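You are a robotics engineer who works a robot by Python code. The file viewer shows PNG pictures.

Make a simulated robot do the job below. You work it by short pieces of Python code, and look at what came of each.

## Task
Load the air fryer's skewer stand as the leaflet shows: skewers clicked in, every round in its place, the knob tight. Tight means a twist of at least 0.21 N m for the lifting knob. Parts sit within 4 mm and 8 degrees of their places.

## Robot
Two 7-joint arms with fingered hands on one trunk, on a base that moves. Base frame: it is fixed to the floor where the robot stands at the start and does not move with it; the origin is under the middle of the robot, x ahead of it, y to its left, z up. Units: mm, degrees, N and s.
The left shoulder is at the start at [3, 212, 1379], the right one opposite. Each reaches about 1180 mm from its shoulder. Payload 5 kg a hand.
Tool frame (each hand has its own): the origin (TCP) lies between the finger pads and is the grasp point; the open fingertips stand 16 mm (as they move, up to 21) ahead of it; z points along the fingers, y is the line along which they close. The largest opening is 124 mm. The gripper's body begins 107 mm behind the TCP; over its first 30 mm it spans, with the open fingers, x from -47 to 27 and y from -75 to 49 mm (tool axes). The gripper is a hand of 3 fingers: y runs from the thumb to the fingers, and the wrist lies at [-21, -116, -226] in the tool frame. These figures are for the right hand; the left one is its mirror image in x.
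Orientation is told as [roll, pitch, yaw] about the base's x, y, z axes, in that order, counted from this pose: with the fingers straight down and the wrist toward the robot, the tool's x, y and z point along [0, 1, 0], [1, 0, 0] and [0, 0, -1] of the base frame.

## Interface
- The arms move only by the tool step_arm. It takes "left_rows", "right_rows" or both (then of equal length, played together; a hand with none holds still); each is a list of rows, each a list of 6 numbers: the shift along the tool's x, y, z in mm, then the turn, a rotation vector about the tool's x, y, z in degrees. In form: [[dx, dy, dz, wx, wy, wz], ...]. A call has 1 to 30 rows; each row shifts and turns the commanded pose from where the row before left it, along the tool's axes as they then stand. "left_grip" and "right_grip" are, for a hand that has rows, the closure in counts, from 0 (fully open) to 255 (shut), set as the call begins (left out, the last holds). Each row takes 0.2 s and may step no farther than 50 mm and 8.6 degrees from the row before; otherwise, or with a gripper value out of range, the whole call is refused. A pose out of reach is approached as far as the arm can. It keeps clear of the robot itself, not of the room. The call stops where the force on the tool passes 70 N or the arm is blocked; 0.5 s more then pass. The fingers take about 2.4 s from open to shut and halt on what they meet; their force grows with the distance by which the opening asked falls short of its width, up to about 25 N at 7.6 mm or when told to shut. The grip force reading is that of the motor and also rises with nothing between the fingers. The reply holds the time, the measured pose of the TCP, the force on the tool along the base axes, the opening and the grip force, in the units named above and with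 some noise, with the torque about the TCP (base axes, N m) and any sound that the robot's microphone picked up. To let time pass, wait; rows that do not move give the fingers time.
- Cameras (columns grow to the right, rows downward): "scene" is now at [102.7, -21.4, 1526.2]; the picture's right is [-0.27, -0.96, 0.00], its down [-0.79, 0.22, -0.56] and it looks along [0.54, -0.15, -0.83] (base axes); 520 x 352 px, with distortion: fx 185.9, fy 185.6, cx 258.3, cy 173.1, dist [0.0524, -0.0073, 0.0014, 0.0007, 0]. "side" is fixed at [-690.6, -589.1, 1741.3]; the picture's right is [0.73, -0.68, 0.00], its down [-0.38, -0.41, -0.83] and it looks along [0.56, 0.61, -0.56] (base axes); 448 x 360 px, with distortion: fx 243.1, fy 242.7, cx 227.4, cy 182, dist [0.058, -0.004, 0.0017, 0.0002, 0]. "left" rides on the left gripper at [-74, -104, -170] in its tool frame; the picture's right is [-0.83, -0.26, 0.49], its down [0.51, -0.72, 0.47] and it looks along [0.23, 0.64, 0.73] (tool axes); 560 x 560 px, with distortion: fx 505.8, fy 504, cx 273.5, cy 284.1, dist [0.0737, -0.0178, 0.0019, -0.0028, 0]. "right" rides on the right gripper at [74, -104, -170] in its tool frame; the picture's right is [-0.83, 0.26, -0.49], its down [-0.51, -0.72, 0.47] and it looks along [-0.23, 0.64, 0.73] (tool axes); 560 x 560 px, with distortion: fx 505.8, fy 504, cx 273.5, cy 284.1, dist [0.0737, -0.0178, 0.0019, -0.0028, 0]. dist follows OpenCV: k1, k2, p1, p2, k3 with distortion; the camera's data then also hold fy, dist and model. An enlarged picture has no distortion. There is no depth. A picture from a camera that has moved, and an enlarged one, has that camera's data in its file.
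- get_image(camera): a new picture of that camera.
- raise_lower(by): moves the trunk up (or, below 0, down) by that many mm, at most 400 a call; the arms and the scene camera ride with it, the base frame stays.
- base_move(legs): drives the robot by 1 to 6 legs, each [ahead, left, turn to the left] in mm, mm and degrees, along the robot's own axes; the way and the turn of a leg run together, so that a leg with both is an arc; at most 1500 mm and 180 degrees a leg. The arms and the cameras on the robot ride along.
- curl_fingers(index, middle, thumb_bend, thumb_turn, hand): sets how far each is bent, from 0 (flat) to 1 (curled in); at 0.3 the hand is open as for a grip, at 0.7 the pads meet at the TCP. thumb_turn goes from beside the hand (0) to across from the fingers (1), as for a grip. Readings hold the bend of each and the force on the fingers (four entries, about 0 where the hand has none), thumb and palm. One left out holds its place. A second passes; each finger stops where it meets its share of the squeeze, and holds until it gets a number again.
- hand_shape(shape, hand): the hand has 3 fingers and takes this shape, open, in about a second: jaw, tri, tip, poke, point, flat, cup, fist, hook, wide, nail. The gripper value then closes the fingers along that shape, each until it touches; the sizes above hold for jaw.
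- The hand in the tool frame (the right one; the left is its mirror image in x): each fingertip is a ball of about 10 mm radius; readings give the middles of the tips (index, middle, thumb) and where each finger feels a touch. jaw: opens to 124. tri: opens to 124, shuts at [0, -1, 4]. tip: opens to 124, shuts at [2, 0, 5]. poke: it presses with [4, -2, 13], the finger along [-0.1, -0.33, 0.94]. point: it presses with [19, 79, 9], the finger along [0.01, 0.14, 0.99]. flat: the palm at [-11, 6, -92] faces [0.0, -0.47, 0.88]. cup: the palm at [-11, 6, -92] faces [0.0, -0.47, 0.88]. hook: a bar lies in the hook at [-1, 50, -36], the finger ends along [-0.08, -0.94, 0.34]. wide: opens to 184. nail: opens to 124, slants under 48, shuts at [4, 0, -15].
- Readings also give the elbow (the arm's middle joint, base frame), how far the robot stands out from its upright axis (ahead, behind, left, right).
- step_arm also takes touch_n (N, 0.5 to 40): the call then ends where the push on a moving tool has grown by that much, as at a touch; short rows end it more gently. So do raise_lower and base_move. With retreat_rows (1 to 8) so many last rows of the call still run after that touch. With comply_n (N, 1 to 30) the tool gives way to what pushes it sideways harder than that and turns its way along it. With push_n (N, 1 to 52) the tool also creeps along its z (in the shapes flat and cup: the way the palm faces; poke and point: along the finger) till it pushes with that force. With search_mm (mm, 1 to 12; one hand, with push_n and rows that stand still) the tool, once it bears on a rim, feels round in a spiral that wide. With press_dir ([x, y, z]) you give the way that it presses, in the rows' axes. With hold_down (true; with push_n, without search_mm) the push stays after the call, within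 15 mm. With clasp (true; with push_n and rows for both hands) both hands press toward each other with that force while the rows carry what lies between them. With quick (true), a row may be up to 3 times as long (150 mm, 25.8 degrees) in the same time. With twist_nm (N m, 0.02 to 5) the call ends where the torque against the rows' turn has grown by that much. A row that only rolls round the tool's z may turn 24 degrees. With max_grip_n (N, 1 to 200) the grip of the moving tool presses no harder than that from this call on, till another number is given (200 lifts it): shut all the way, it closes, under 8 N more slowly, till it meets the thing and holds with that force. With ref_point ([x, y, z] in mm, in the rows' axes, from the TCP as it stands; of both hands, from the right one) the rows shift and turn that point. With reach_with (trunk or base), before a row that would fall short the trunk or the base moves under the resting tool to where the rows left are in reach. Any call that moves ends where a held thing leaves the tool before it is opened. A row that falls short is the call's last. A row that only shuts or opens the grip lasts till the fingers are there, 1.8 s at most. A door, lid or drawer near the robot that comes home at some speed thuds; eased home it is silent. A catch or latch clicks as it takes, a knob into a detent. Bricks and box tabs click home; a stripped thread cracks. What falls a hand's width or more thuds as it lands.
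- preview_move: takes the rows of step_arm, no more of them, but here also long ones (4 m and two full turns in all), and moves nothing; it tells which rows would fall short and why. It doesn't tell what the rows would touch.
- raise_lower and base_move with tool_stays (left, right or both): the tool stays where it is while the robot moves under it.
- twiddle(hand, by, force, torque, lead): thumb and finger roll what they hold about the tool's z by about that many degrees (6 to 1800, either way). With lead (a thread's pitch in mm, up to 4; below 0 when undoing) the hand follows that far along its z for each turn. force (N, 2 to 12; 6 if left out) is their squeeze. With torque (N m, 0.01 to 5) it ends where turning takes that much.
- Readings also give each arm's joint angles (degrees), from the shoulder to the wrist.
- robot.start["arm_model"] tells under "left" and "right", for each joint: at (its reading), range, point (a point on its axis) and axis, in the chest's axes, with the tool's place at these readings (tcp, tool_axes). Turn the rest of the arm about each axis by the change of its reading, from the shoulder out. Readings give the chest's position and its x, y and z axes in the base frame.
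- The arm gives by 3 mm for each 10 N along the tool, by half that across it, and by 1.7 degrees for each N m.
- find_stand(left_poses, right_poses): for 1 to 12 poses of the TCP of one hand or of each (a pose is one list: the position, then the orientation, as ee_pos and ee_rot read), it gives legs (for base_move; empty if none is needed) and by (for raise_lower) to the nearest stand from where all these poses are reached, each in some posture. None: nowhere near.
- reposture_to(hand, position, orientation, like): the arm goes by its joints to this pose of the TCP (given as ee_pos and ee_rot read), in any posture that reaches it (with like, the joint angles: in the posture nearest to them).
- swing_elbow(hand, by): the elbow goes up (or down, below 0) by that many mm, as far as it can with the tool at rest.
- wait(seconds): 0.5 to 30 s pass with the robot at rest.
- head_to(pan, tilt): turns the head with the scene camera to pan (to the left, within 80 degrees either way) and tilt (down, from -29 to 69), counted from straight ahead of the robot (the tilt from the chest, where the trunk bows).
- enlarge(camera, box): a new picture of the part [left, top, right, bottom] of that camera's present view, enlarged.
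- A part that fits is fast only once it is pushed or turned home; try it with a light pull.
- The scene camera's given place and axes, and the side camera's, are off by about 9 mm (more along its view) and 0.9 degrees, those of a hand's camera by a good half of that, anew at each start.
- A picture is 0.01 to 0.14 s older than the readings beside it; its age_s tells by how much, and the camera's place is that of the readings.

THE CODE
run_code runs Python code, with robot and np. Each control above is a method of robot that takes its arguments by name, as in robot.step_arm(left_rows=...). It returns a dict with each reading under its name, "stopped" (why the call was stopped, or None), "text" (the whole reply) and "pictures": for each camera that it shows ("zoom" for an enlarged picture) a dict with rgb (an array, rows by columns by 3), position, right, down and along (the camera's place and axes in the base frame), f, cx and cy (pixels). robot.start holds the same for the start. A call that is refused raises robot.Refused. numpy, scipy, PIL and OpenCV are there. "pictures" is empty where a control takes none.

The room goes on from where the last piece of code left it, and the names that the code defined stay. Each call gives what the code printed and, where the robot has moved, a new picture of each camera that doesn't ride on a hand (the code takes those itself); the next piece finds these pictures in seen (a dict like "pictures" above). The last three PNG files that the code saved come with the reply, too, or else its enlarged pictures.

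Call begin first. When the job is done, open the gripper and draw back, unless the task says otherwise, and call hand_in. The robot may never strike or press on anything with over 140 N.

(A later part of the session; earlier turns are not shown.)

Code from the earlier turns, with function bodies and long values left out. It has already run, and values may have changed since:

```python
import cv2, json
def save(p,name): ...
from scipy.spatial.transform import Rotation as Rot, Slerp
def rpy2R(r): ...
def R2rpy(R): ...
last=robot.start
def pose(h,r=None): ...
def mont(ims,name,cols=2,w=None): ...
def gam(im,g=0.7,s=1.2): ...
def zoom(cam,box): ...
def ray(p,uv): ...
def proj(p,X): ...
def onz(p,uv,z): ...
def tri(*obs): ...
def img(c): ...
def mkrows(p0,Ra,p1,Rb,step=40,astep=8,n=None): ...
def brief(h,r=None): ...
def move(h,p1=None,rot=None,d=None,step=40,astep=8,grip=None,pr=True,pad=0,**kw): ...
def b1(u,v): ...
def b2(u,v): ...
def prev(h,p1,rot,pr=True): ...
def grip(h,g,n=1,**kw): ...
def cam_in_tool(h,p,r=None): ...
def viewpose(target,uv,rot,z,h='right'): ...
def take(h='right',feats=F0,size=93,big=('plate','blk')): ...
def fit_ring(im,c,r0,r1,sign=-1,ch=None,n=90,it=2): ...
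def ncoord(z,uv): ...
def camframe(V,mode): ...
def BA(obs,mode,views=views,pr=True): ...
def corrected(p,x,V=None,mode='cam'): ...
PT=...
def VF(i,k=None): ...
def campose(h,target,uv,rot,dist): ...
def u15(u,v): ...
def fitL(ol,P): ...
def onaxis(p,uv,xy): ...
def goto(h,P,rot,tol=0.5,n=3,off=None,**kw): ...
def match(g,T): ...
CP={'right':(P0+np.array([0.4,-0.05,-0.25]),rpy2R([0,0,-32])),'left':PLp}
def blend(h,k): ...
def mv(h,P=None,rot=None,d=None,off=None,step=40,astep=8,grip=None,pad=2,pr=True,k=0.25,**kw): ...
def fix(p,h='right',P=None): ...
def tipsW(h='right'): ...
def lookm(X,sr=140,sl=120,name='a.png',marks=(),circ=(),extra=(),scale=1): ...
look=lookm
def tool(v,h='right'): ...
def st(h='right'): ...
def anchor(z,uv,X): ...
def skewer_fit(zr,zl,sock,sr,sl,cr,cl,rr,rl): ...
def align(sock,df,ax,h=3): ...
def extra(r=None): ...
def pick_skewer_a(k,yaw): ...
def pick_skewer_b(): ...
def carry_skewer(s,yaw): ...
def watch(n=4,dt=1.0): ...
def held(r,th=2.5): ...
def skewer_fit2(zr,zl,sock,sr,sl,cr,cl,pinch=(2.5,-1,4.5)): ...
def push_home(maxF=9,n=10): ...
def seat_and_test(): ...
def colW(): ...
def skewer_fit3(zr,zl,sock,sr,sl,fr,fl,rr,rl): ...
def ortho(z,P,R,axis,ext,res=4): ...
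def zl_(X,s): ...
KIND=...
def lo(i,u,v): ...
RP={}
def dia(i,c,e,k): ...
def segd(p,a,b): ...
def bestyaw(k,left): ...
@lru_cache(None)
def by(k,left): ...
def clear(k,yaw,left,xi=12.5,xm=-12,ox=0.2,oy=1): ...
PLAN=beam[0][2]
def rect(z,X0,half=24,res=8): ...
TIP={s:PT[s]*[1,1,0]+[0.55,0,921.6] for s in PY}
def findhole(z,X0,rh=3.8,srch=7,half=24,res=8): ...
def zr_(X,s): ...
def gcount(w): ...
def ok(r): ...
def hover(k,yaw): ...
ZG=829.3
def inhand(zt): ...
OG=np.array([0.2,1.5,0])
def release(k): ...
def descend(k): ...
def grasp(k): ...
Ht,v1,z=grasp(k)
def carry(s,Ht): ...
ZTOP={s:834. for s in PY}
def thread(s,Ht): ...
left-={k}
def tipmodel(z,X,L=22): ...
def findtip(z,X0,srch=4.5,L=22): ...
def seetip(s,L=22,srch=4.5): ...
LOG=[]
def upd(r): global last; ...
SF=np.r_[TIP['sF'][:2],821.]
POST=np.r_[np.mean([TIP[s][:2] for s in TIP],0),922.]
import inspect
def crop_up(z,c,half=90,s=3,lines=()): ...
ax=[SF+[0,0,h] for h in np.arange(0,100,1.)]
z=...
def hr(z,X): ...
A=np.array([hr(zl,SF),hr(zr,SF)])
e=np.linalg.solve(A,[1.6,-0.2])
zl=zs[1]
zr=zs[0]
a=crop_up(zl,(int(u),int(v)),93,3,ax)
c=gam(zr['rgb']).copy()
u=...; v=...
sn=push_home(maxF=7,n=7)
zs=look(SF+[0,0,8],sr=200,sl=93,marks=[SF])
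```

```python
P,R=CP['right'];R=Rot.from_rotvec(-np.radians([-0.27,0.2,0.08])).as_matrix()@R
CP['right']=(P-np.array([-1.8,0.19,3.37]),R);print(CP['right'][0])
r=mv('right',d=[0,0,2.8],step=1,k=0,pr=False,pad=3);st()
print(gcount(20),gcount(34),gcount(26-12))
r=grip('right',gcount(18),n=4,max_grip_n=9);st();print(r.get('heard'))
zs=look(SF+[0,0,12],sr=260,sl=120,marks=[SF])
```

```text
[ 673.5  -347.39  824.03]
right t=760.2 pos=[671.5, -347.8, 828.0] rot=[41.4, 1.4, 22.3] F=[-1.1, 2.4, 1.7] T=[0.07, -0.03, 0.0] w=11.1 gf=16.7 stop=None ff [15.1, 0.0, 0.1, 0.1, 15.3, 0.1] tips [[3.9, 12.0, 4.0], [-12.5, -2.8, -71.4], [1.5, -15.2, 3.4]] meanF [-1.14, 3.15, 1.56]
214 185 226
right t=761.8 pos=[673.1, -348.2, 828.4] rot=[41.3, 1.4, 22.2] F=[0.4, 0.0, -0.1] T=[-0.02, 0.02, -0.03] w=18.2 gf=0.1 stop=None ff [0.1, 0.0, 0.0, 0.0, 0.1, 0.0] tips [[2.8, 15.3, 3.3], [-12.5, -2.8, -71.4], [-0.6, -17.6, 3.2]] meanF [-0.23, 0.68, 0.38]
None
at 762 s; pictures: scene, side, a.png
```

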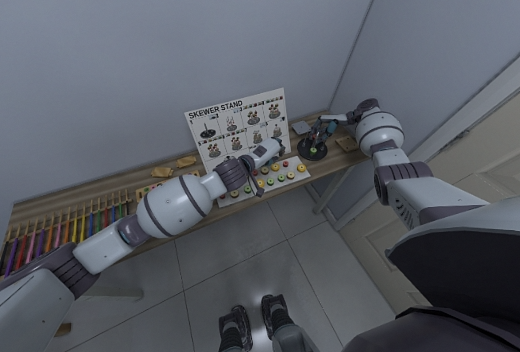

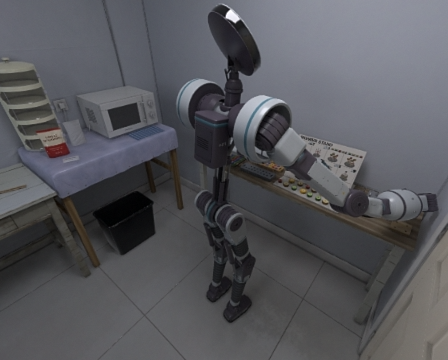

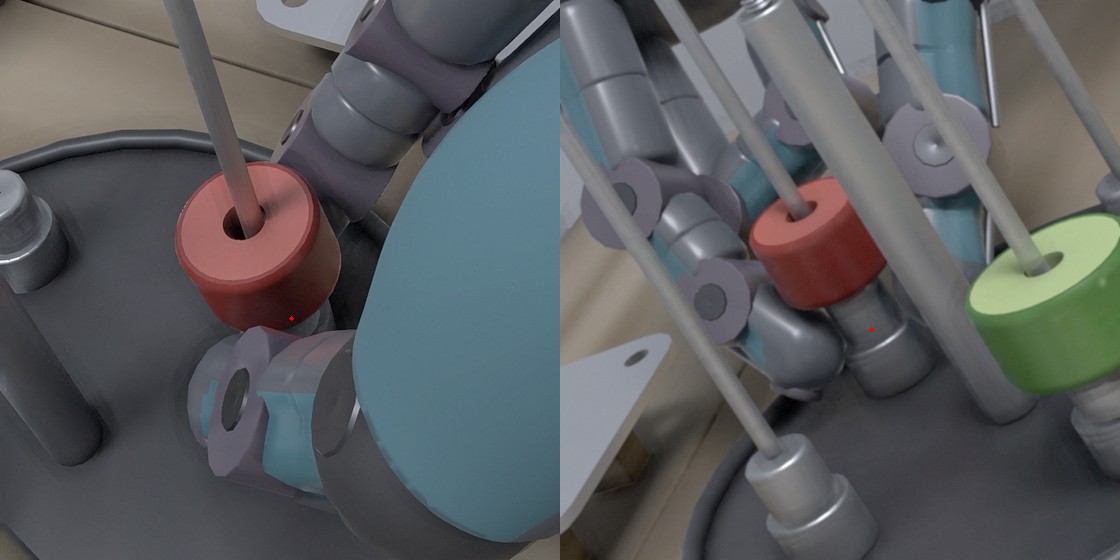

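```python
mv('right',d=[0,0,1.5],k=0,pr=False,pad=0)
r=grip('right',gcount(37),n=4);st();print(r.get('heard'))
tp=np.array(r['right_fingertips']);mid=(tp[0]+tp[2])/2;print(mid)
r=mv('right',[SF[0],SF[1],843.5],off=mid,step=2,touch_n=2.5,k=0,pad=3);st()
zs=look(SF+[0,0,22],sr=260,sl=120,marks=[SF+[0,0,30.3]])
```

```text
right t=764.1 pos=[672.1, -349.8, 829.4] rot=[41.4, 1.3, 22.3] F=[-0.8, 0.4, 0.3] T=[-0.01, 0.0, 0.01] w=35.9 gf=0.0 stop=None ff [0.0, 0.1, 0.1, 0.0, 0.0, 0.0] tips [[1.1, 27.7, 4.9], [-14.1, -4.7, -57.3], [-0.1, -29.5, 3.1]] meanF [-0.03, -0.05, -0.14]
None
[ 0.5 -0.9  4. ]
right t=766.9 pos=[674.1, -350.7, 846.3] rot=[41.4, 1.4, 22.1] F=[-0.3, 0.7, 0.2] T=[0.01, -0.01, 0.01] w=35.9 gf=0.0 stop=None 
right t=766.9 pos=[674.1, -350.7, 846.3] rot=[41.4, 1.4, 22.1] F=[-0.3, 0.7, 0.2] T=[0.01, -0.01, 0.01] w=35.9 gf=0.0 stop=None ff [0.1, 0.1, 0.1, 0.1, 0.0, 0.0] tips [[1.1, 27.7, 4.9], [-14.1, -4.7, -57.3], [-0.1, -29.5, 3.1]] meanF [-0.06, -0.01, 0.1]
at 767 s; pictures: scene, side, a.png
```

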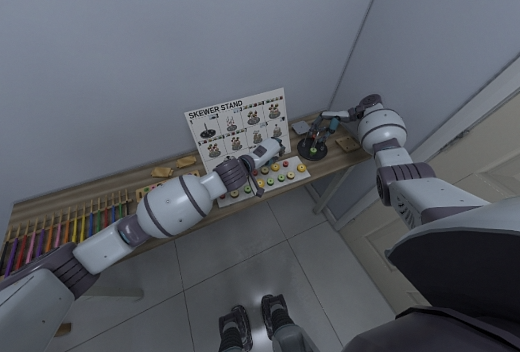

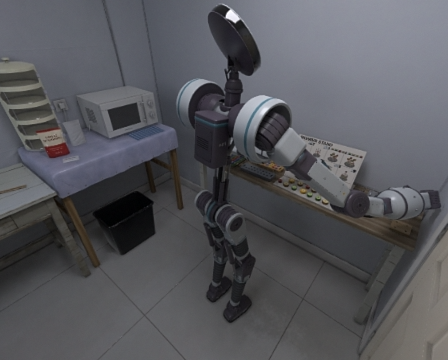

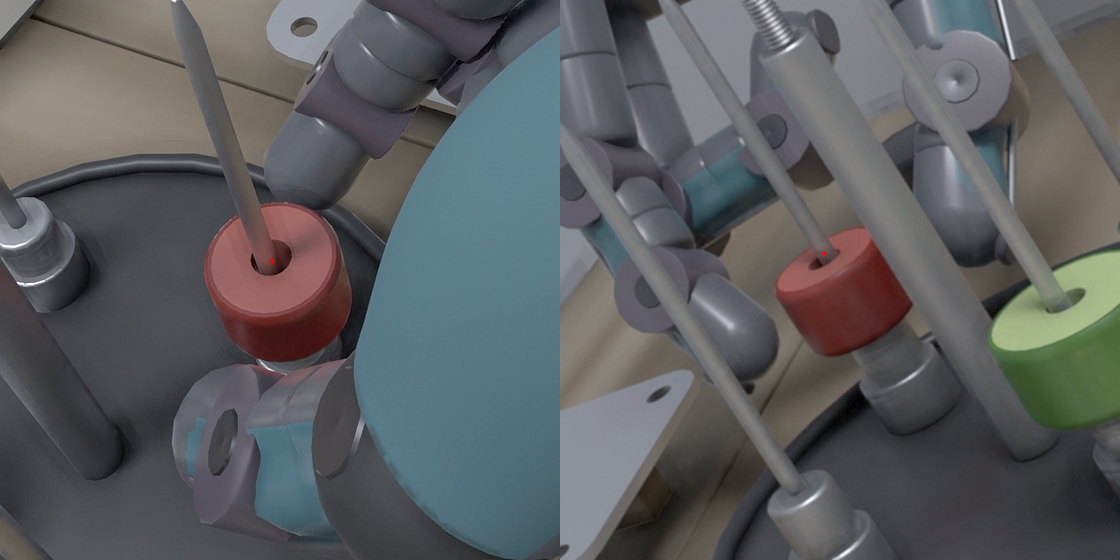

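```python
r=grip('right',gcount(16),n=6,max_grip_n=12);st();print(r.get('heard'),r.get('right_touch'),CP['right'][0])
zs=look(SF+[0,0,22],sr=260,sl=120,marks=[SF+[0,0,30.3]])
```

```text
right t=768.9 pos=[674.1, -350.7, 846.2] rot=[41.4, 1.4, 22.1] F=[0.2, 0.4, 0.1] T=[-0.03, 0.04, -0.01] w=20.2 gf=11.6 stop=None ff [10.5, 0.0, 0.0, 0.1, 10.4, 0.0] tips [[2.4, 17.8, 5.0], [-11.6, -3.9, -71.0], [0.2, -20.5, 3.0]] meanF [0.25, -0.04, -0.14]
None [[2.6, 12.2, 4.3], None, [0.5, -13.1, 4.7]] [ 674.42 -349.91  846.14]
at 769 s; pictures: scene, side, a.png
```

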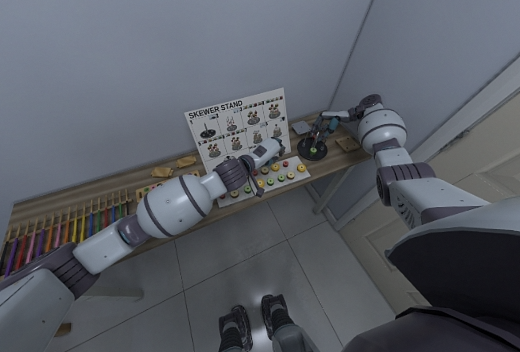

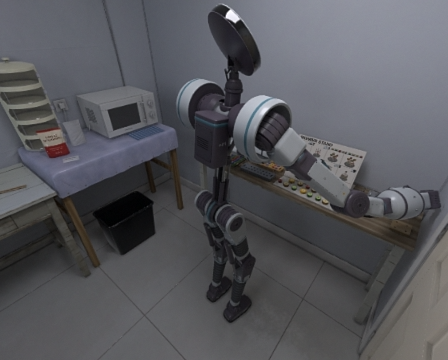

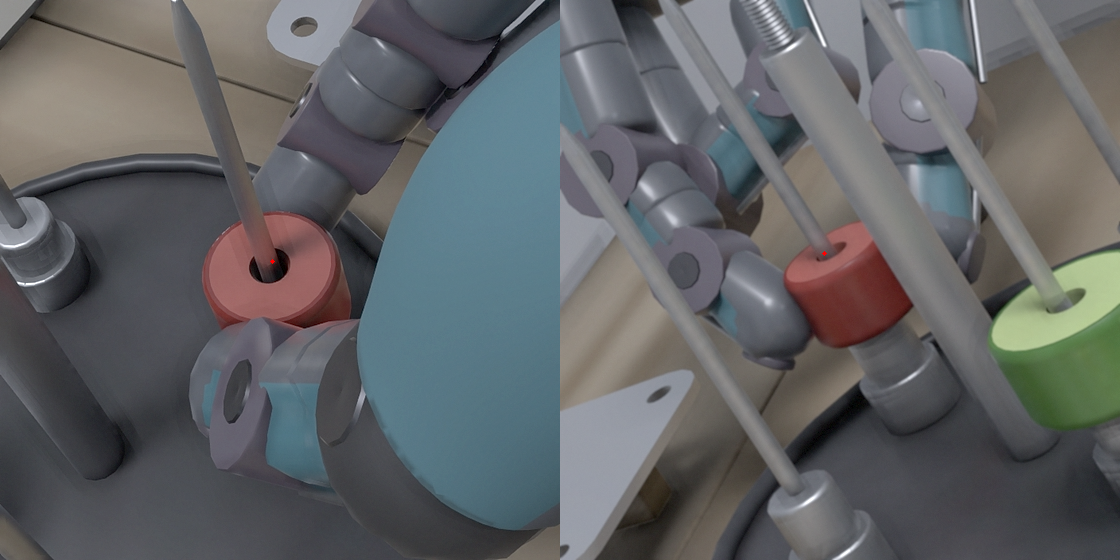

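```python
for i in range(7):
    r=mv('right',d=[0,0,-0.8],step=1.2,k=0,pr=False,pad=3);F=r['right_mean force'];print(r['right_ee_pos'],F,r['right_finger forces'],r.get('heard'))
    if r['stopped'] or F[2]>6.5 or r.get('heard'):break
zs=look(SF+[0,0,22],sr=260,sl=120,marks=[SF+[0,0,30.3]])
```

```text
[674.4, -350.8, 845.7] [0.17, 0.01, 0.28] [10.4, 0.0, 0.0, 0.0, 10.5, 0.0] None
  >> heard: snap
[674.5, -350.7, 845.5] [0.36, 0.37, 2.36] [11.2, 0.0, 0.0, 0.0, 10.8, 0.1] snap
at 771 s; pictures: scene, side, a.png
```

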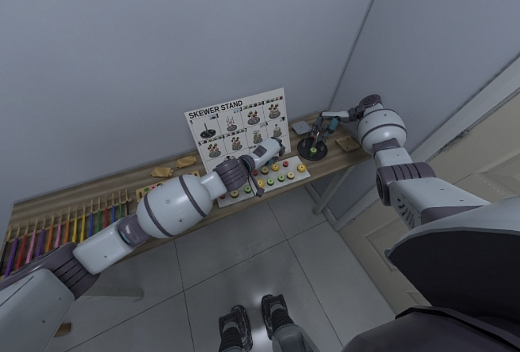

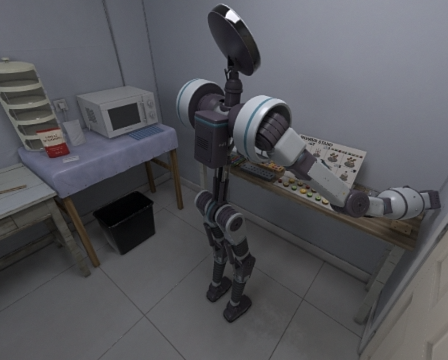

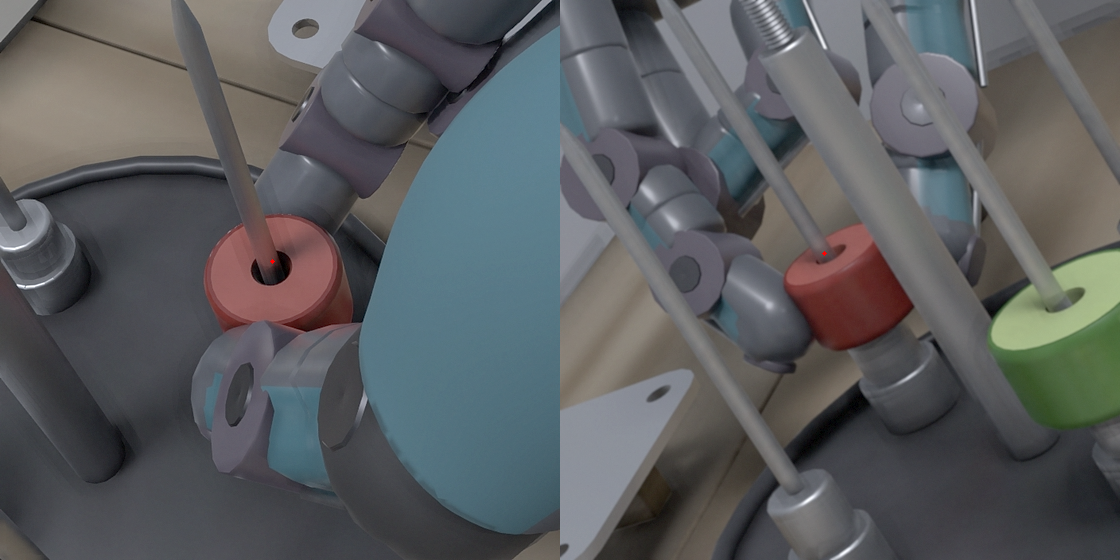

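```python
CLICK={'sN':True,'sF':True,'sL':True,'sR':True}
r=grip('right',gcount(38),n=5,max_grip_n=9);st();print(r.get('heard'))
print([ (k,v) for k,v in last.items() if 'stand' in k or 'elbow' in k])
r=ok(mv('right',rot=[33,1.4,22.2],d=[0,0,22],step=3,astep=1.2,touch_n=3,pad=2));print([ (k,v) for k,v in last.items() if 'stand' in k])
r=ok(mv('right',d=[0,0,75],step=5,touch_n=3,pad=2));print([ (k,v) for k,v in last.items() if 'stand' in k])
r=ok(mv('right',[660,-335,975],[0,0,20],step=8,astep=4,pad=3));print([ (k,v) for k,v in last.items() if 'stand' in k])
zs=look(np.array([633,-323,865.]),sr=330,sl=220,marks=[TIP[s] for s in TIP]+[np.r_[POST[:2],922]])
```

```text
right t=772.9 pos=[673.6, -351.1, 844.2] rot=[41.4, 1.4, 22.2] F=[0.3, 0.3, 0.7] T=[-0.01, -0.01, 0.0] w=38.7 gf=0.0 stop=None ff [0.0, 0.0, 0.0, 0.0, 0.0, 0.1] tips [[0.9, 28.4, 4.7], [-12.2, -4.2, -57.6], [-0.5, -30.0, 2.9]] meanF [0.0, 0.03, 0.75]
None
[('left_elbow', [280.0, 534.9, 1028.1]), ('right_elbow', [248.9, -337.2, 1071.8]), ('stands out', [759.0, 260.0, 468.0, 762.0])]
right t=775.1 pos=[672.9, -351.4, 866.2] rot=[33.2, 1.3, 22.2] F=[-0.4, -0.6, 0.4] T=[0.0, 0.03, 0.03] w=38.7 gf=0.1 stop=None 
[('stands out', [755.0, 260.0, 468.0, 742.0])]
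right t=778.7 pos=[673.9, -352.6, 941.3] rot=[32.8, 1.7, 22.1] F=[0.4, -0.2, 0.6] T=[-0.01, 0.02, -0.01] w=38.7 gf=0.0 stop=None 
[('stands out', [756.0, 260.0, 468.0, 746.0])]
right t=781.9 pos=[660.8, -335.4, 974.5] rot=[0.0, 0.1, 20.0] F=[-0.5, -0.6, 0.0] T=[-0.01, -0.01, 0.02] w=38.7 gf=0.0 stop=None 
[('stands out', [720.0, 260.0, 468.0, 639.0])]
at 782 s; pictures: scene, side, a.png
```

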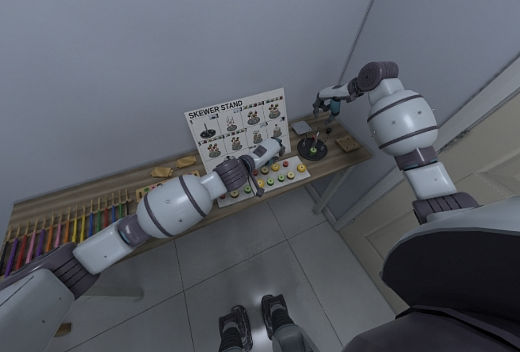

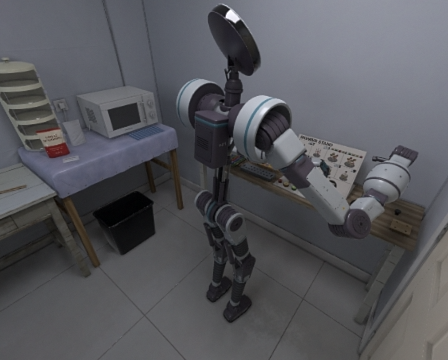

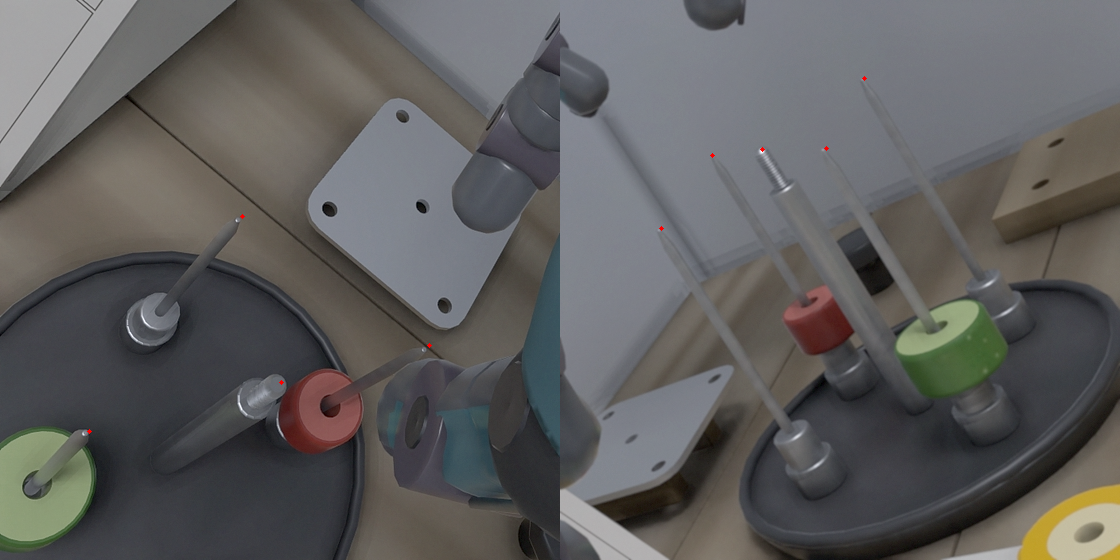

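```python
ok(mv('left',[480,150,1000],[0,-34,-57],step=30,pad=0))
ok(mv('left',[470,420,1010],[0,-30,-58],step=30,pad=3))
upd(robot.wait(seconds=1));CP['left']=pose('left')
upd(robot.hand_shape(shape='tri',hand='right'));st()
print(PLAN,left,ZTOP,OG,ZG,PT if 'PT' in globals() else None)
for k in RP:print(k,KIND[k],RP[k])
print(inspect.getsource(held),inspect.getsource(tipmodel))
```

```text
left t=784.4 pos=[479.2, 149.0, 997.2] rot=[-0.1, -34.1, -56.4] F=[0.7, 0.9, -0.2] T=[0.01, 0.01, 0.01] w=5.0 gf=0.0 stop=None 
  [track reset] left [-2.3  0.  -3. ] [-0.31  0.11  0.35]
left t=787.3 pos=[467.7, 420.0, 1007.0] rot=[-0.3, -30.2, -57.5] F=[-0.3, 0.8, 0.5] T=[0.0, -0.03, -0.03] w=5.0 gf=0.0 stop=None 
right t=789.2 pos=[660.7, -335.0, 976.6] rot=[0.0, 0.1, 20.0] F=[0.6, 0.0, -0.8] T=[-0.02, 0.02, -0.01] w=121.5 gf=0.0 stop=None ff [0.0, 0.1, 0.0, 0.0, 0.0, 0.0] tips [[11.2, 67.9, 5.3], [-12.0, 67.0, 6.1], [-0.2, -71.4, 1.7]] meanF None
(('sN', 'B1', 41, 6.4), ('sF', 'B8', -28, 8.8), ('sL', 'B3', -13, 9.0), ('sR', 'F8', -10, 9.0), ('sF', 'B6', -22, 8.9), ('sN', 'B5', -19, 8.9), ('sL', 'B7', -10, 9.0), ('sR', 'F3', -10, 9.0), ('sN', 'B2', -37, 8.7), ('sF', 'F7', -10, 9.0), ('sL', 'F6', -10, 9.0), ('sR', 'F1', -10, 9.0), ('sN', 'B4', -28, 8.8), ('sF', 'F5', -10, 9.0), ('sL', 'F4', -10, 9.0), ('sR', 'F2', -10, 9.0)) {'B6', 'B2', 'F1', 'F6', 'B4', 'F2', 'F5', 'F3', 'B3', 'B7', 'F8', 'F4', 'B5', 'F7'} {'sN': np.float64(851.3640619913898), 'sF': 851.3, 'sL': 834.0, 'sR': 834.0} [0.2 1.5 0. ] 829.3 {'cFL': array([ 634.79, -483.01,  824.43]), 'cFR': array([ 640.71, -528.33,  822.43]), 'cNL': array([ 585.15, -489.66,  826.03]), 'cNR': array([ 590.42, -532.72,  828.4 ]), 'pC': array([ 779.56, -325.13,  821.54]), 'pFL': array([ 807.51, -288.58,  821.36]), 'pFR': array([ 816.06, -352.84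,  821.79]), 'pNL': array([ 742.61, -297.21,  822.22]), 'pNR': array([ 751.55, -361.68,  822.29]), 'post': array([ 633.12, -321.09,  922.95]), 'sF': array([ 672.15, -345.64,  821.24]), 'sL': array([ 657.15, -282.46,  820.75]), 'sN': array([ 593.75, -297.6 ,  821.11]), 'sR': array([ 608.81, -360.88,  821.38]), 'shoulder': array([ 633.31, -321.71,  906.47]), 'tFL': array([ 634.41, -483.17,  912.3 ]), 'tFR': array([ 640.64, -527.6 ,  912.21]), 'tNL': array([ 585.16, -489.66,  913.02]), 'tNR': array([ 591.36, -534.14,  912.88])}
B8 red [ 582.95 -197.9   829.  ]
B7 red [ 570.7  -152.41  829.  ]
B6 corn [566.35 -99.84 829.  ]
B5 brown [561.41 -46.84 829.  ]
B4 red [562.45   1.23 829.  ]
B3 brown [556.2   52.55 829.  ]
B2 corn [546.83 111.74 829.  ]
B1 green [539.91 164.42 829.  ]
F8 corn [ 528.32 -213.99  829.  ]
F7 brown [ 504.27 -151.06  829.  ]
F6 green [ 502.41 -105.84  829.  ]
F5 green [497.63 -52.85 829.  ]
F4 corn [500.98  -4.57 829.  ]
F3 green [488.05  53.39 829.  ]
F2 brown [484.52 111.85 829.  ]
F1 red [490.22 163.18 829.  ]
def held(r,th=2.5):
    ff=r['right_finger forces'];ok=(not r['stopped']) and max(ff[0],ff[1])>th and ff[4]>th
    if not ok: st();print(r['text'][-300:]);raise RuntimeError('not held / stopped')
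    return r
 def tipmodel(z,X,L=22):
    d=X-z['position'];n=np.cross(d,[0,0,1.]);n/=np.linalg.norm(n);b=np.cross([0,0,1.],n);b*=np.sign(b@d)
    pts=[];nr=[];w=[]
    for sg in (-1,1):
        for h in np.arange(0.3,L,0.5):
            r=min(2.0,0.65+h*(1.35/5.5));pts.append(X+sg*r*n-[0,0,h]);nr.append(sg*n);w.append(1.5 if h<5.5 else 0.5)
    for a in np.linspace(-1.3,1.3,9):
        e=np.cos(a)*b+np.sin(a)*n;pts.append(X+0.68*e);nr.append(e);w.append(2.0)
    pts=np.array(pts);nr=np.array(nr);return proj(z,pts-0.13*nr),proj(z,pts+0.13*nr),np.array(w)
at 789 s; pictures: scene, side
```

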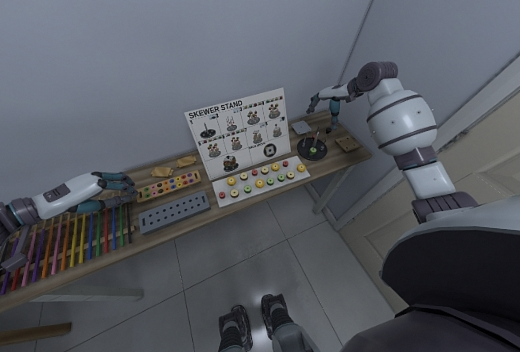

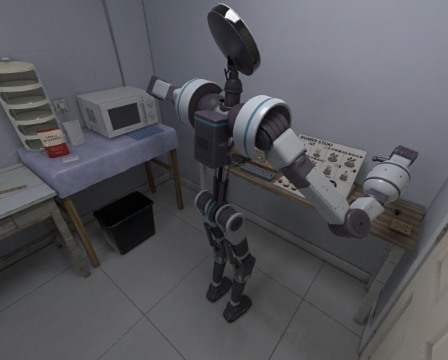

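```python
ok(mv('right',[560,-300,965],[0,0,0],step=25,astep=6,grip=gcount(43),pad=0,pr=False))
v=hover('B3',-13);descend('B3');Ht,v1,z=grasp('B3');st()
mont([v,v1,gam(z['rgb'])],'a.png')
```

```text
B3 brown hole [562.08  54.18 829.  ] shift [5.88 1.62 0.  ] score 0.8 w 43.5
Traceback (most recent call last):
  File "code127", line 2, in <module>
    v=hover('B3',-13);descend('B3');Ht,v1,z=grasp('B3');st()
  File "code84", line 28, in hover
    assert sc>3
           ^^^^
AssertionError
at 796 s; pictures: scene, side, 1107_zoom.png
```

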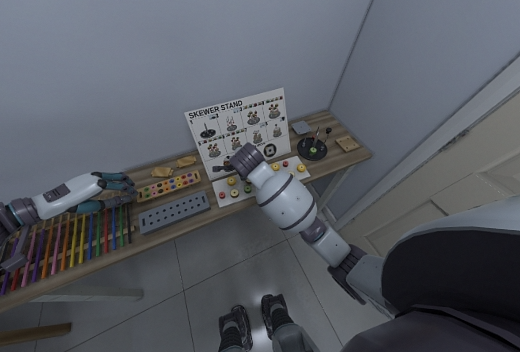

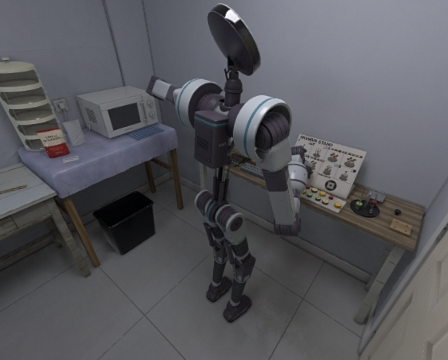

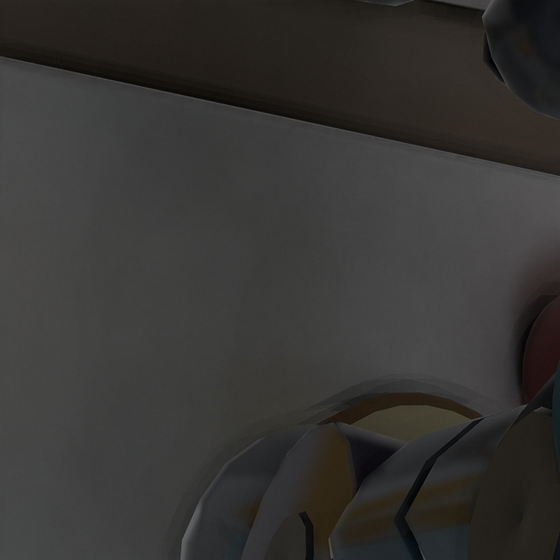

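```python
p=fix(img('right'));im=gam(p['rgb']).copy()
for k in left:
    u,v=proj(p,RP[k]);cv2.circle(im,(int(u),int(v)),2,(255,0,0),-1);cv2.putText(im,k,(int(u)+4,int(v)),0,0.4,(255,0,0))
mont([im],'a.png');st();print(CP['right'][0],proj(p,RP['B3']))
```

```text
right t=796.3 pos=[555.2, 52.7, 861.1] rot=[0.0, 0.1, -13.0] F=[-0.3, 0.3, 0.2] T=[-0.01, -0.01, -0.02] w=43.5 gf=0.3 stop=None ff [0.0, 0.0, 0.0, 0.0, 0.1, 0.0] tips [[11.5, 31.3, 4.7], [-12.0, 30.6, 4.6], [0.4, -33.4, 4.0]] meanF [0.05, 0.11, 0.13]
[554.82  52.7  859.53] [245.99 412.89]
at 796 s; pictures: a.png
```

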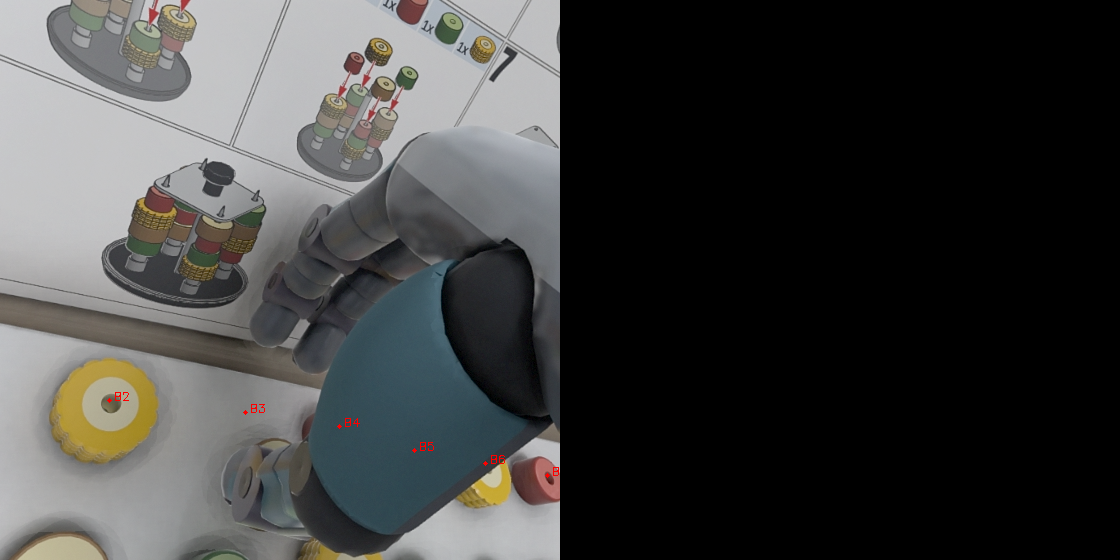

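```python
ok(mv('right',d=[0,0,90],step=20,pad=0,pr=False))
ims=[];PS=[]
for y in (40,-110):
    ok(mv('right',[520,y-45,965],[0,0,-10],step=30,pad=3,pr=False))
    p=fix(img('right'));PS.append(p);im=gam(p['rgb']).copy()
    for k in left:
        u,v=proj(p,RP[k]);cv2.circle(im,(int(u),int(v)),2,(255,0,0),-1);cv2.putText(im,k,(int(u)+4,int(v)),0,0.4,(255,0,0))
    ims.append(im)
mont(ims,'a.png')
```

```text
at 802 s; pictures: scene, side, a.png
```

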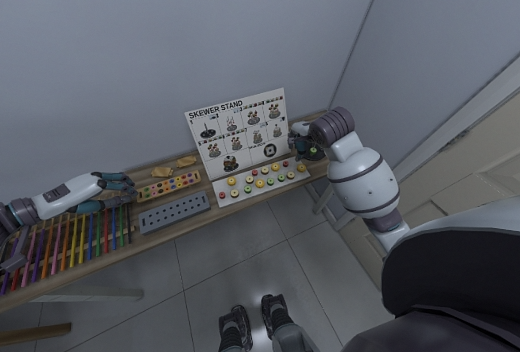

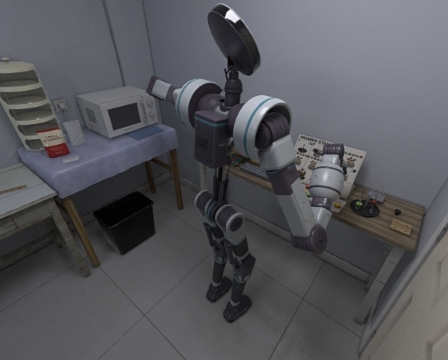

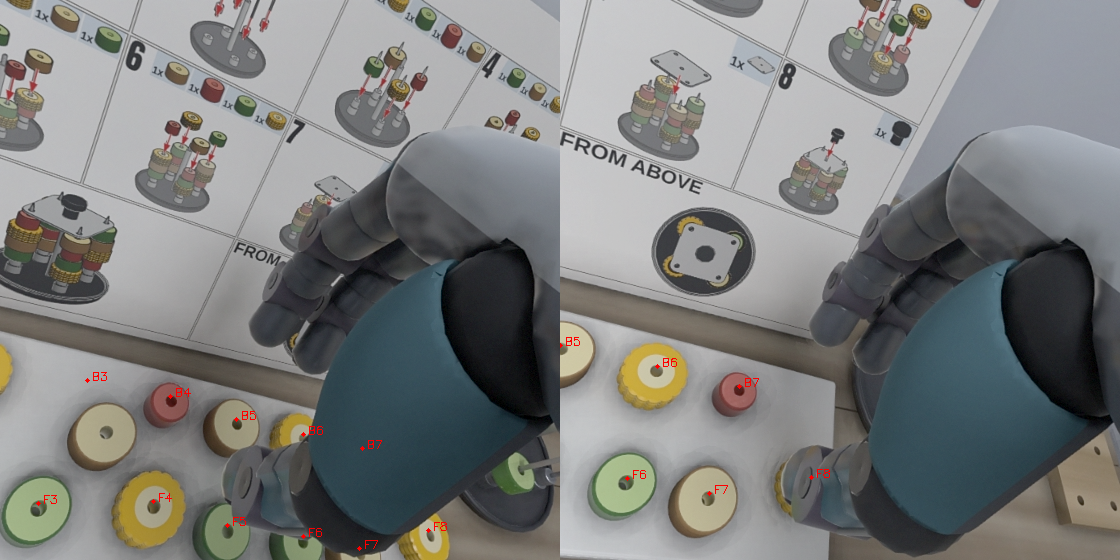

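```python
p=PS[0];RP['B3']=onz(p,(106,432),829.);print(RP['B3'])
s0=robot.start['pictures']['scene'];s1=seen['scene']
a=rect(s0,np.array([525,20,829.]),140,2);b=rect(s1,np.array([525,20,829.]),140,2)
mont([gam(a),gam(b)],'a.png')
```

```text
[530.41  32.8  829.  ]
at 802 s; pictures: a.png
```

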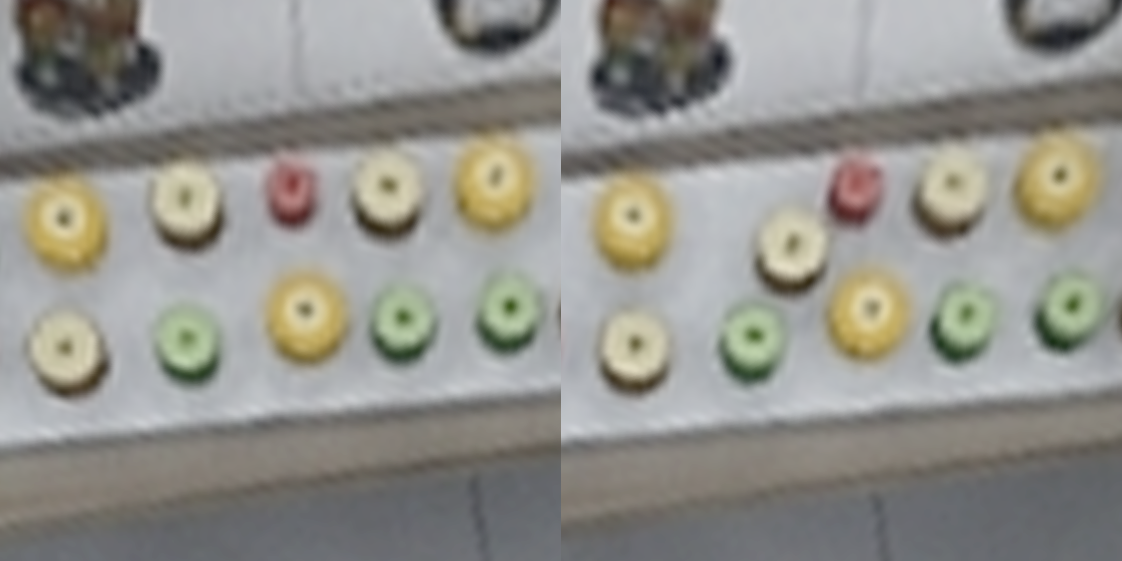

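```python
import os,glob
print(os.getcwd(),len(os.listdir('.')),sorted(os.listdir('.'))[-12:])
# stored readings: any time either hand was low near the board
for i,r in enumerate(LOG):
    for h in ('left','right'):
        p=np.array(r[h+'_ee_pos'])
        if p[2]<900 and -120<p[1]<260 and 440<p[0]<640: print(i,r.get('time',r.get('t')),h,p,r[h+'_ee_rot'],r.get(h+'_force'))
print(list(LOG[0].keys()),len(LOG))
```

```text
/workdir/runs/start0 10 ['.link', '.mark', '.new', '.shown', 'a.png', 'b.png', 'c.png', 'now.json', 'pics', 'printed.txt']
78 796.3 right [555.2  52.7 861.1] [0.0, 0.1, -13.0] None
['stopped', 'text', 't', 'left_ee_pos', 'left_ee_rot', 'left_wrist_force', 'left_mean force', 'left_wrist_torque', 'left_grip_width', 'left_finger_force', 'left_shape', 'left_bend', 'left_finger forces', 'left_fingertips', 'left_joint angles', 'left_elbow', 'right_ee_pos', 'right_ee_rot', 'right_wrist_force', 'right_mean force', 'right_wrist_torque', 'right_grip_width', 'right_finger_force', 'right_shape', 'right_bend', 'right_finger forces', 'right_fingertips', 'right_joint angles', 'right_elbow', "right joints allow a turn about the tool's z of", 'trunk travel left (down, up)', 'robot x, y, heading', 'stands out', 'chest position', 'chest axes', 'head pan, tilt'] 82
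at 802 s; pictures: none, as the robot has not moved
```

```python
fs=sorted(glob.glob('pics/*scene*'));print(len(fs),fs[:3],fs[-3:])
from PIL import Image
fs=[f for f in fs if f.endswith('.png')]
tiles=[]
for f in fs[-70:]:
    im=np.array(Image.open(f).convert('RGB'))
    if im.shape[:2]!=(352,520):continue
    t=cv2.resize(gam(im)[150:210,205:285],None,fx=2,fy=2,interpolation=cv2.INTER_CUBIC).copy();cv2.putText(t,os.path.basename(f)[:4],(2,12),0,0.45,(255,0,0));tiles.append(t)
print(len(tiles))
while len(tiles)%10:tiles.append(np.zeros_like(tiles[0]))
Image.fromarray(np.vstack([np.hstack(tiles[i:i+10]) for i in range(0,len(tiles),10)])).save('a.png')
```

```text
214 ['pics/000_scene.json', 'pics/000_scene.png', 'pics/001_scene.json'] ['pics/989_scene.png', 'pics/996_scene.json', 'pics/996_scene.png']
70
at 802 s; pictures: a.png
```

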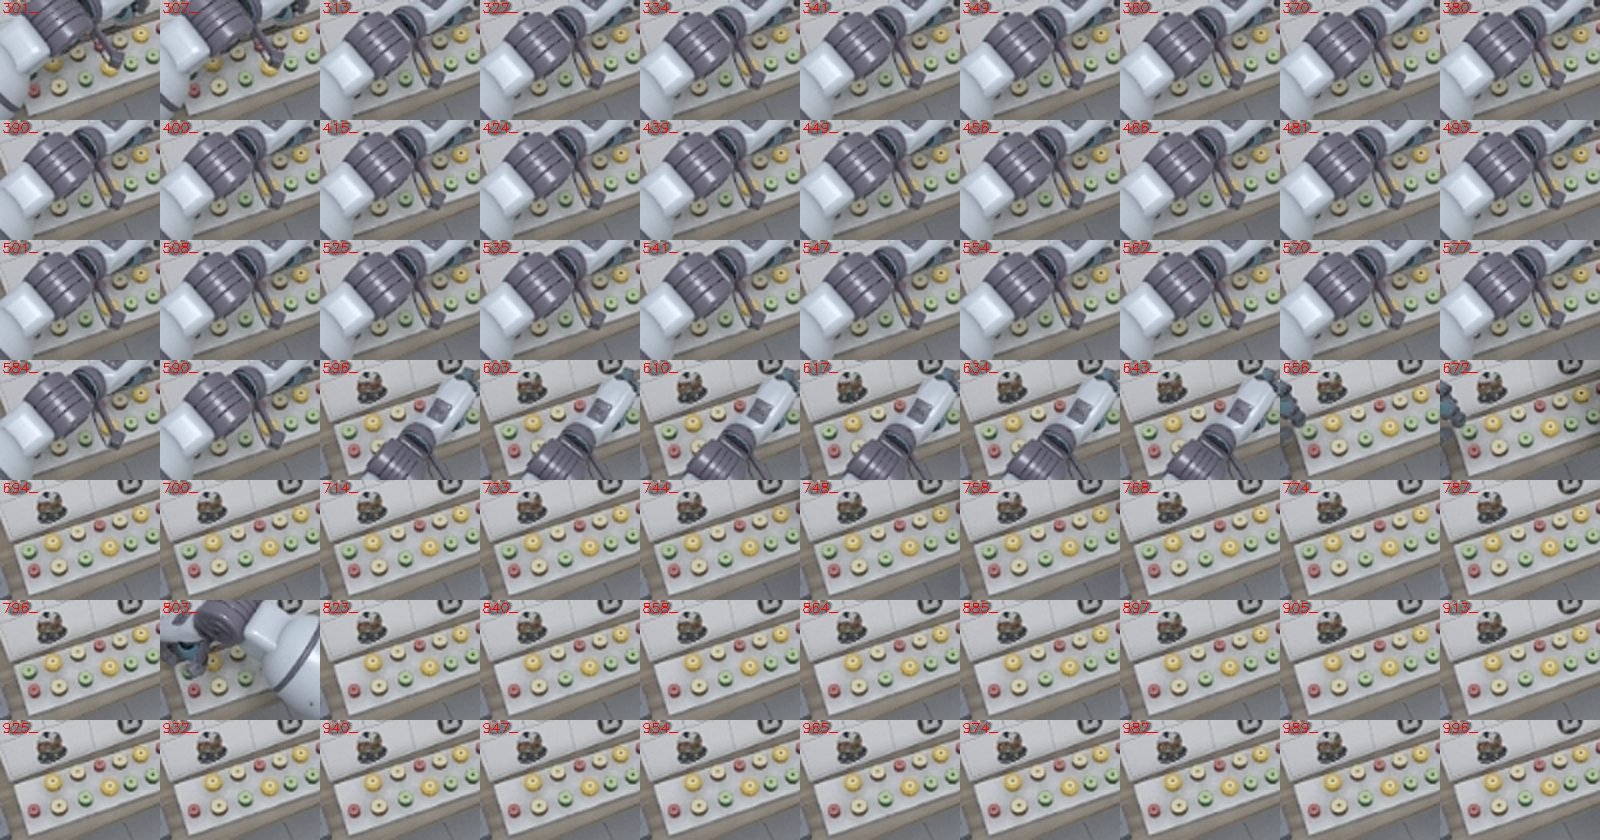

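```python
fs=sorted([f for f in glob.glob('pics/*scene.png')],key=lambda f:int(os.path.basename(f).split('_')[0]))
fs=[f for f in fs if int(os.path.basename(f).split('_')[0])>=996];tiles=[]
for f in fs:
    im=np.array(Image.open(f).convert('RGB'))
    t=cv2.resize(gam(im)[140:210,200:300],None,fx=3,fy=3,interpolation=cv2.INTER_CUBIC).copy();cv2.putText(t,os.path.basename(f)[:4],(2,12),0,0.45,(255,0,0));tiles.append(t)
while len(tiles)%5:tiles.append(np.zeros_like(tiles[0]))
Image.fromarray(np.vstack([np.hstack(tiles[i:i+5]) for i in range(0,len(tiles),5)])).save('a.png')
for r in LOG[-8:]:print(r['t'],r['right_ee_pos'],r['right_wrist_force'],r['right_finger forces'],r.get('right_touch'),r['stopped'],r['right_elbow'],r['chest position'])
```

```text
788.3 [660.7, -335.1, 976.6] [0.0, 0.2, 0.3] [0.0, 0.1, 0.1, 0.0, 0.0, 0.0] None None [142.0, -389.4, 1058.0] [-19.6, 147.3, 1382.8]
789.2 [660.7, -335.0, 976.6] [0.6, 0.0, -0.8] [0.0, 0.1, 0.0, 0.0, 0.0, 0.0] None None [142.0, -389.4, 1058.0] [-19.6, 147.4, 1382.8]
790.8 [560.0, -299.6, 965.7] [-0.4, -0.3, 0.3] [0.0, 0.1, 0.0, 0.1, 0.0, 0.0] None None [39.9, -371.8, 1013.5] [-19.7, 147.6, 1382.6]
794.2 [555.2, 52.5, 944.8] [0.7, 0.4, -0.9] [0.1, 0.0, 0.0, 0.0, 0.0, 0.0] None None [132.8, -156.4, 929.2] [-19.2, 148.5, 1382.8]
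796.3 [555.2, 52.7, 861.1] [-0.3, 0.3, 0.2] [0.0, 0.0, 0.0, 0.0, 0.1, 0.0] None None [91.2, -160.0, 921.7] [-19.5, 148.6, 1383.0]
798.5 [555.9, 53.7, 951.2] [0.2, -0.3, 0.7] [0.1, 0.0, 0.0, 0.1, 0.1, 0.0] None None [138.1, -151.9, 930.1] [-18.9, 148.6, 1382.6]
799.8 [519.5, -4.5, 965.4] [-0.1, -0.7, 0.5] [0.0, 0.1, 0.0, 0.0, 0.0, 0.0] None None [103.8, -208.1, 932.1] [-19.1, 148.7, 1382.9]
801.7 [520.5, -154.0, 965.3] [0.1, -0.3, -1.1] [0.1, 0.0, 0.0, 0.0, 0.1, 0.0] None None [47.3, -291.2, 962.0] [-19.2, 149.0, 1382.9]
at 802 s; pictures: a.png
```

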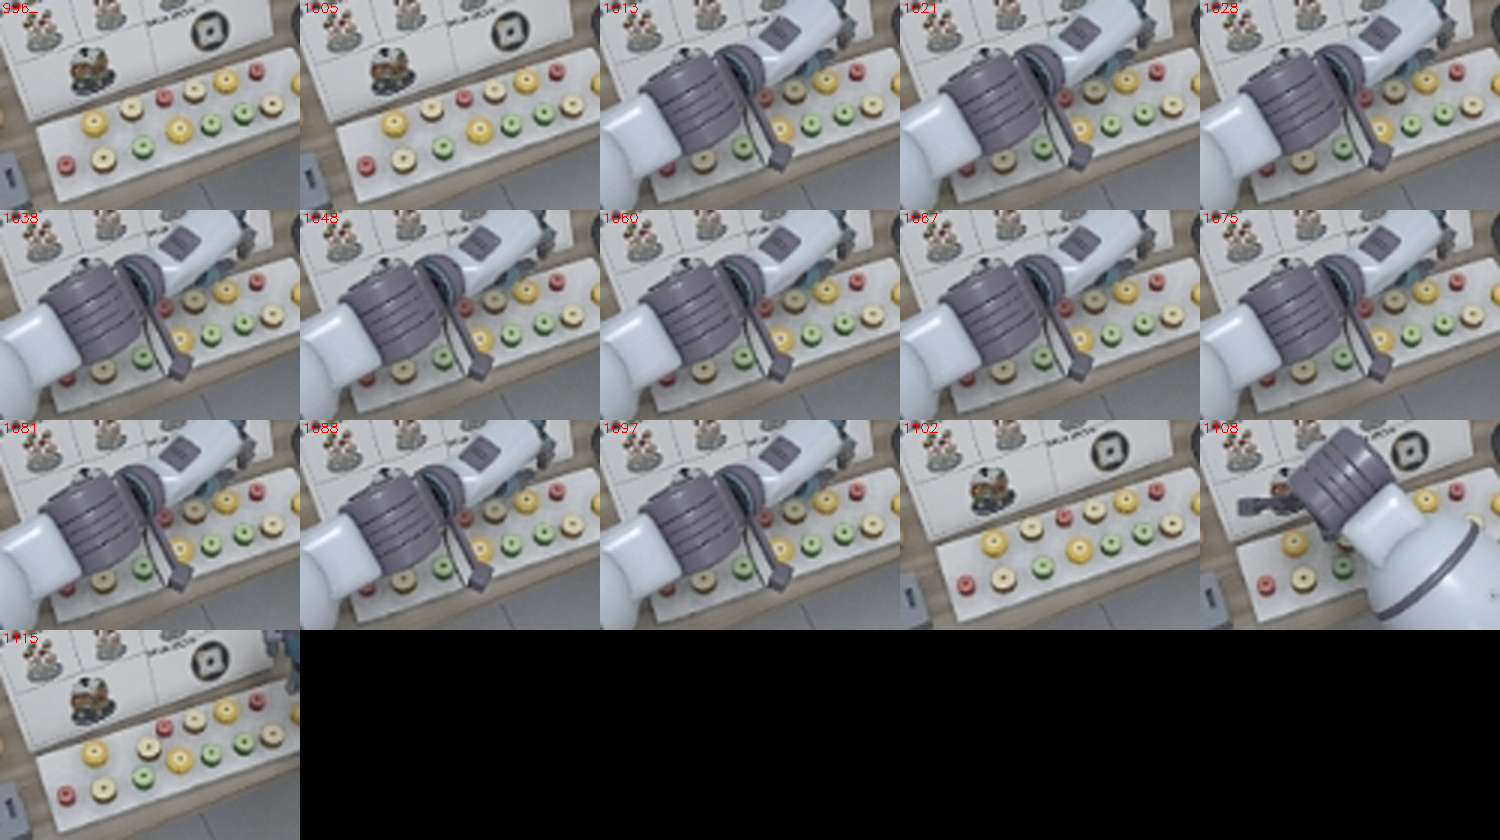

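```python
for r in LOG[-6:-3]:print(r['text'][-700:],'\n----')
for k in sorted(left):
    for p in PS:
        u,v=proj(p,RP[k])
        if 15<u<545 and 15<v<545:
            H,sc,vv=findhole(p,RP[k]);print(k,H-RP[k],round(sc,1))
```

```text
ue: [0.0, -0.04, 0.04]
right_grip_width: 52.2
right_finger_force: 0.0
right_shape: tri
right_bend: [0.53, 0.55, 0.52, 1.0]
right_finger forces: [0.0, 0.1, 0.0, 0.1, 0.0, 0.0]
right_fingertips: [[11.7, 35.5, 5.6], [-12.8, 33.5, 5.0], [0.3, -38.3, 4.1]]
right_joint angles: [6.9, 39.3, 9.7, 116.5, 37.4, -80.2, 9.6]
right_elbow: [39.9, -371.8, 1013.5]
right joints allow a turn about the tool's z of: [240.0, -200.0]
trunk travel left (down, up): [-565.0, -2.0]
robot x, y, heading: [0.4, 151.0, -0.1]
stands out: [640.0, 260.0, 770.0, 606.0]
chest position: [-19.7, 147.6, 1382.6]
chest axes: [[0.9942, -0.0004, -0.1072], [0.0004, 1.0, -0.0002], [0.1072, 0.0001, 0.9942]]
head pan, tilt: [-15.8, 55.6] 
----
0.04, 0.01, -0.02]
right_grip_width: 43.5
right_finger_force: 0.0
right_shape: tri
right_bend: [0.56, 0.56, 0.56, 1.0]
right_finger forces: [0.1, 0.0, 0.0, 0.0, 0.0, 0.0]
right_fingertips: [[11.5, 31.3, 4.7], [-12.0, 30.6, 4.6], [0.4, -33.4, 4.0]]
right_joint angles: [18.6, 12.6, -25.6, 123.5, -6.6, -100.5, 37.8]
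right_elbow: [132.8, -156.4, 929.2]
right joints allow a turn about the tool's z of: [70.0, -260.0]
trunk travel left (down, up): [-565.0, -2.0]
robot x, y, heading: [0.4, 151.0, -0.1]
stands out: [630.0, 260.0, 769.0, 381.0]
chest position: [-19.2, 148.5, 1382.8]
chest axes: [[0.9941, -0.0005, -0.1086], [0.0005, 1.0, 0.0001], [0.1086, -0.0001, 0.9941]]
head pan, tilt: [-15.8, 55.6] 
----
rque: [-0.01, -0.01, -0.02]
right_grip_width: 43.5
right_finger_force: 0.3
right_shape: tri
right_bend: [0.56, 0.56, 0.56, 1.0]
right_finger forces: [0.0, 0.0, 0.0, 0.0, 0.1, 0.0]
right_fingertips: [[11.5, 31.3, 4.7], [-12.0, 30.6, 4.6], [0.4, -33.4, 4.0]]
right_joint angles: [13.4, 13.8, -26.9, 117.2, -8.6, -89.5, 40.8]
right_elbow: [91.2, -160.0, 921.7]
right joints allow a turn about the tool's z of: [80.0, -260.0]
trunk travel left (down, up): [-565.0, -2.0]
robot x, y, heading: [0.4, 150.9, -0.1]
stands out: [630.0, 260.0, 769.0, 392.0]
chest position: [-19.5, 148.6, 1383.0]
chest axes: [[0.9942, -0.0005, -0.1074], [0.0005, 1.0, 0.0], [0.1074, 0.0, 0.9942]]
head pan, tilt: [-15.8, 55.6] 
----
B3 [-1.62  1.25  0.  ] 6.2
B4 [-3.25 -0.25  0.  ] 5.4
B5 [-3.38 -0.25  0.  ] 6.3
B6 [-3.5  -0.38  0.  ] 3.0
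B6 [-3.38  1.25  0.  ] 6.3
B7 [-5.5  -5.38  0.  ] 0.5
B7 [-2.5   0.12  0.  ] 5.7
F3 [-5.5   1.62  0.  ] 6.3
F4 [-4.62  0.25  0.  ] 6.3
F5 [-4.88  0.25  0.  ] 5.3
F6 [-5.5  -0.38  0.  ] 4.4
F6 [-4.62  2.38  0.  ] 6.3
F7 [-4.38  1.25  0.  ] 6.3
F8 [-6.12 -3.62  0.  ] 6.1
F8 [1.12 3.5  0.  ] 1.8
at 802 s; pictures: none, as the robot has not moved
```

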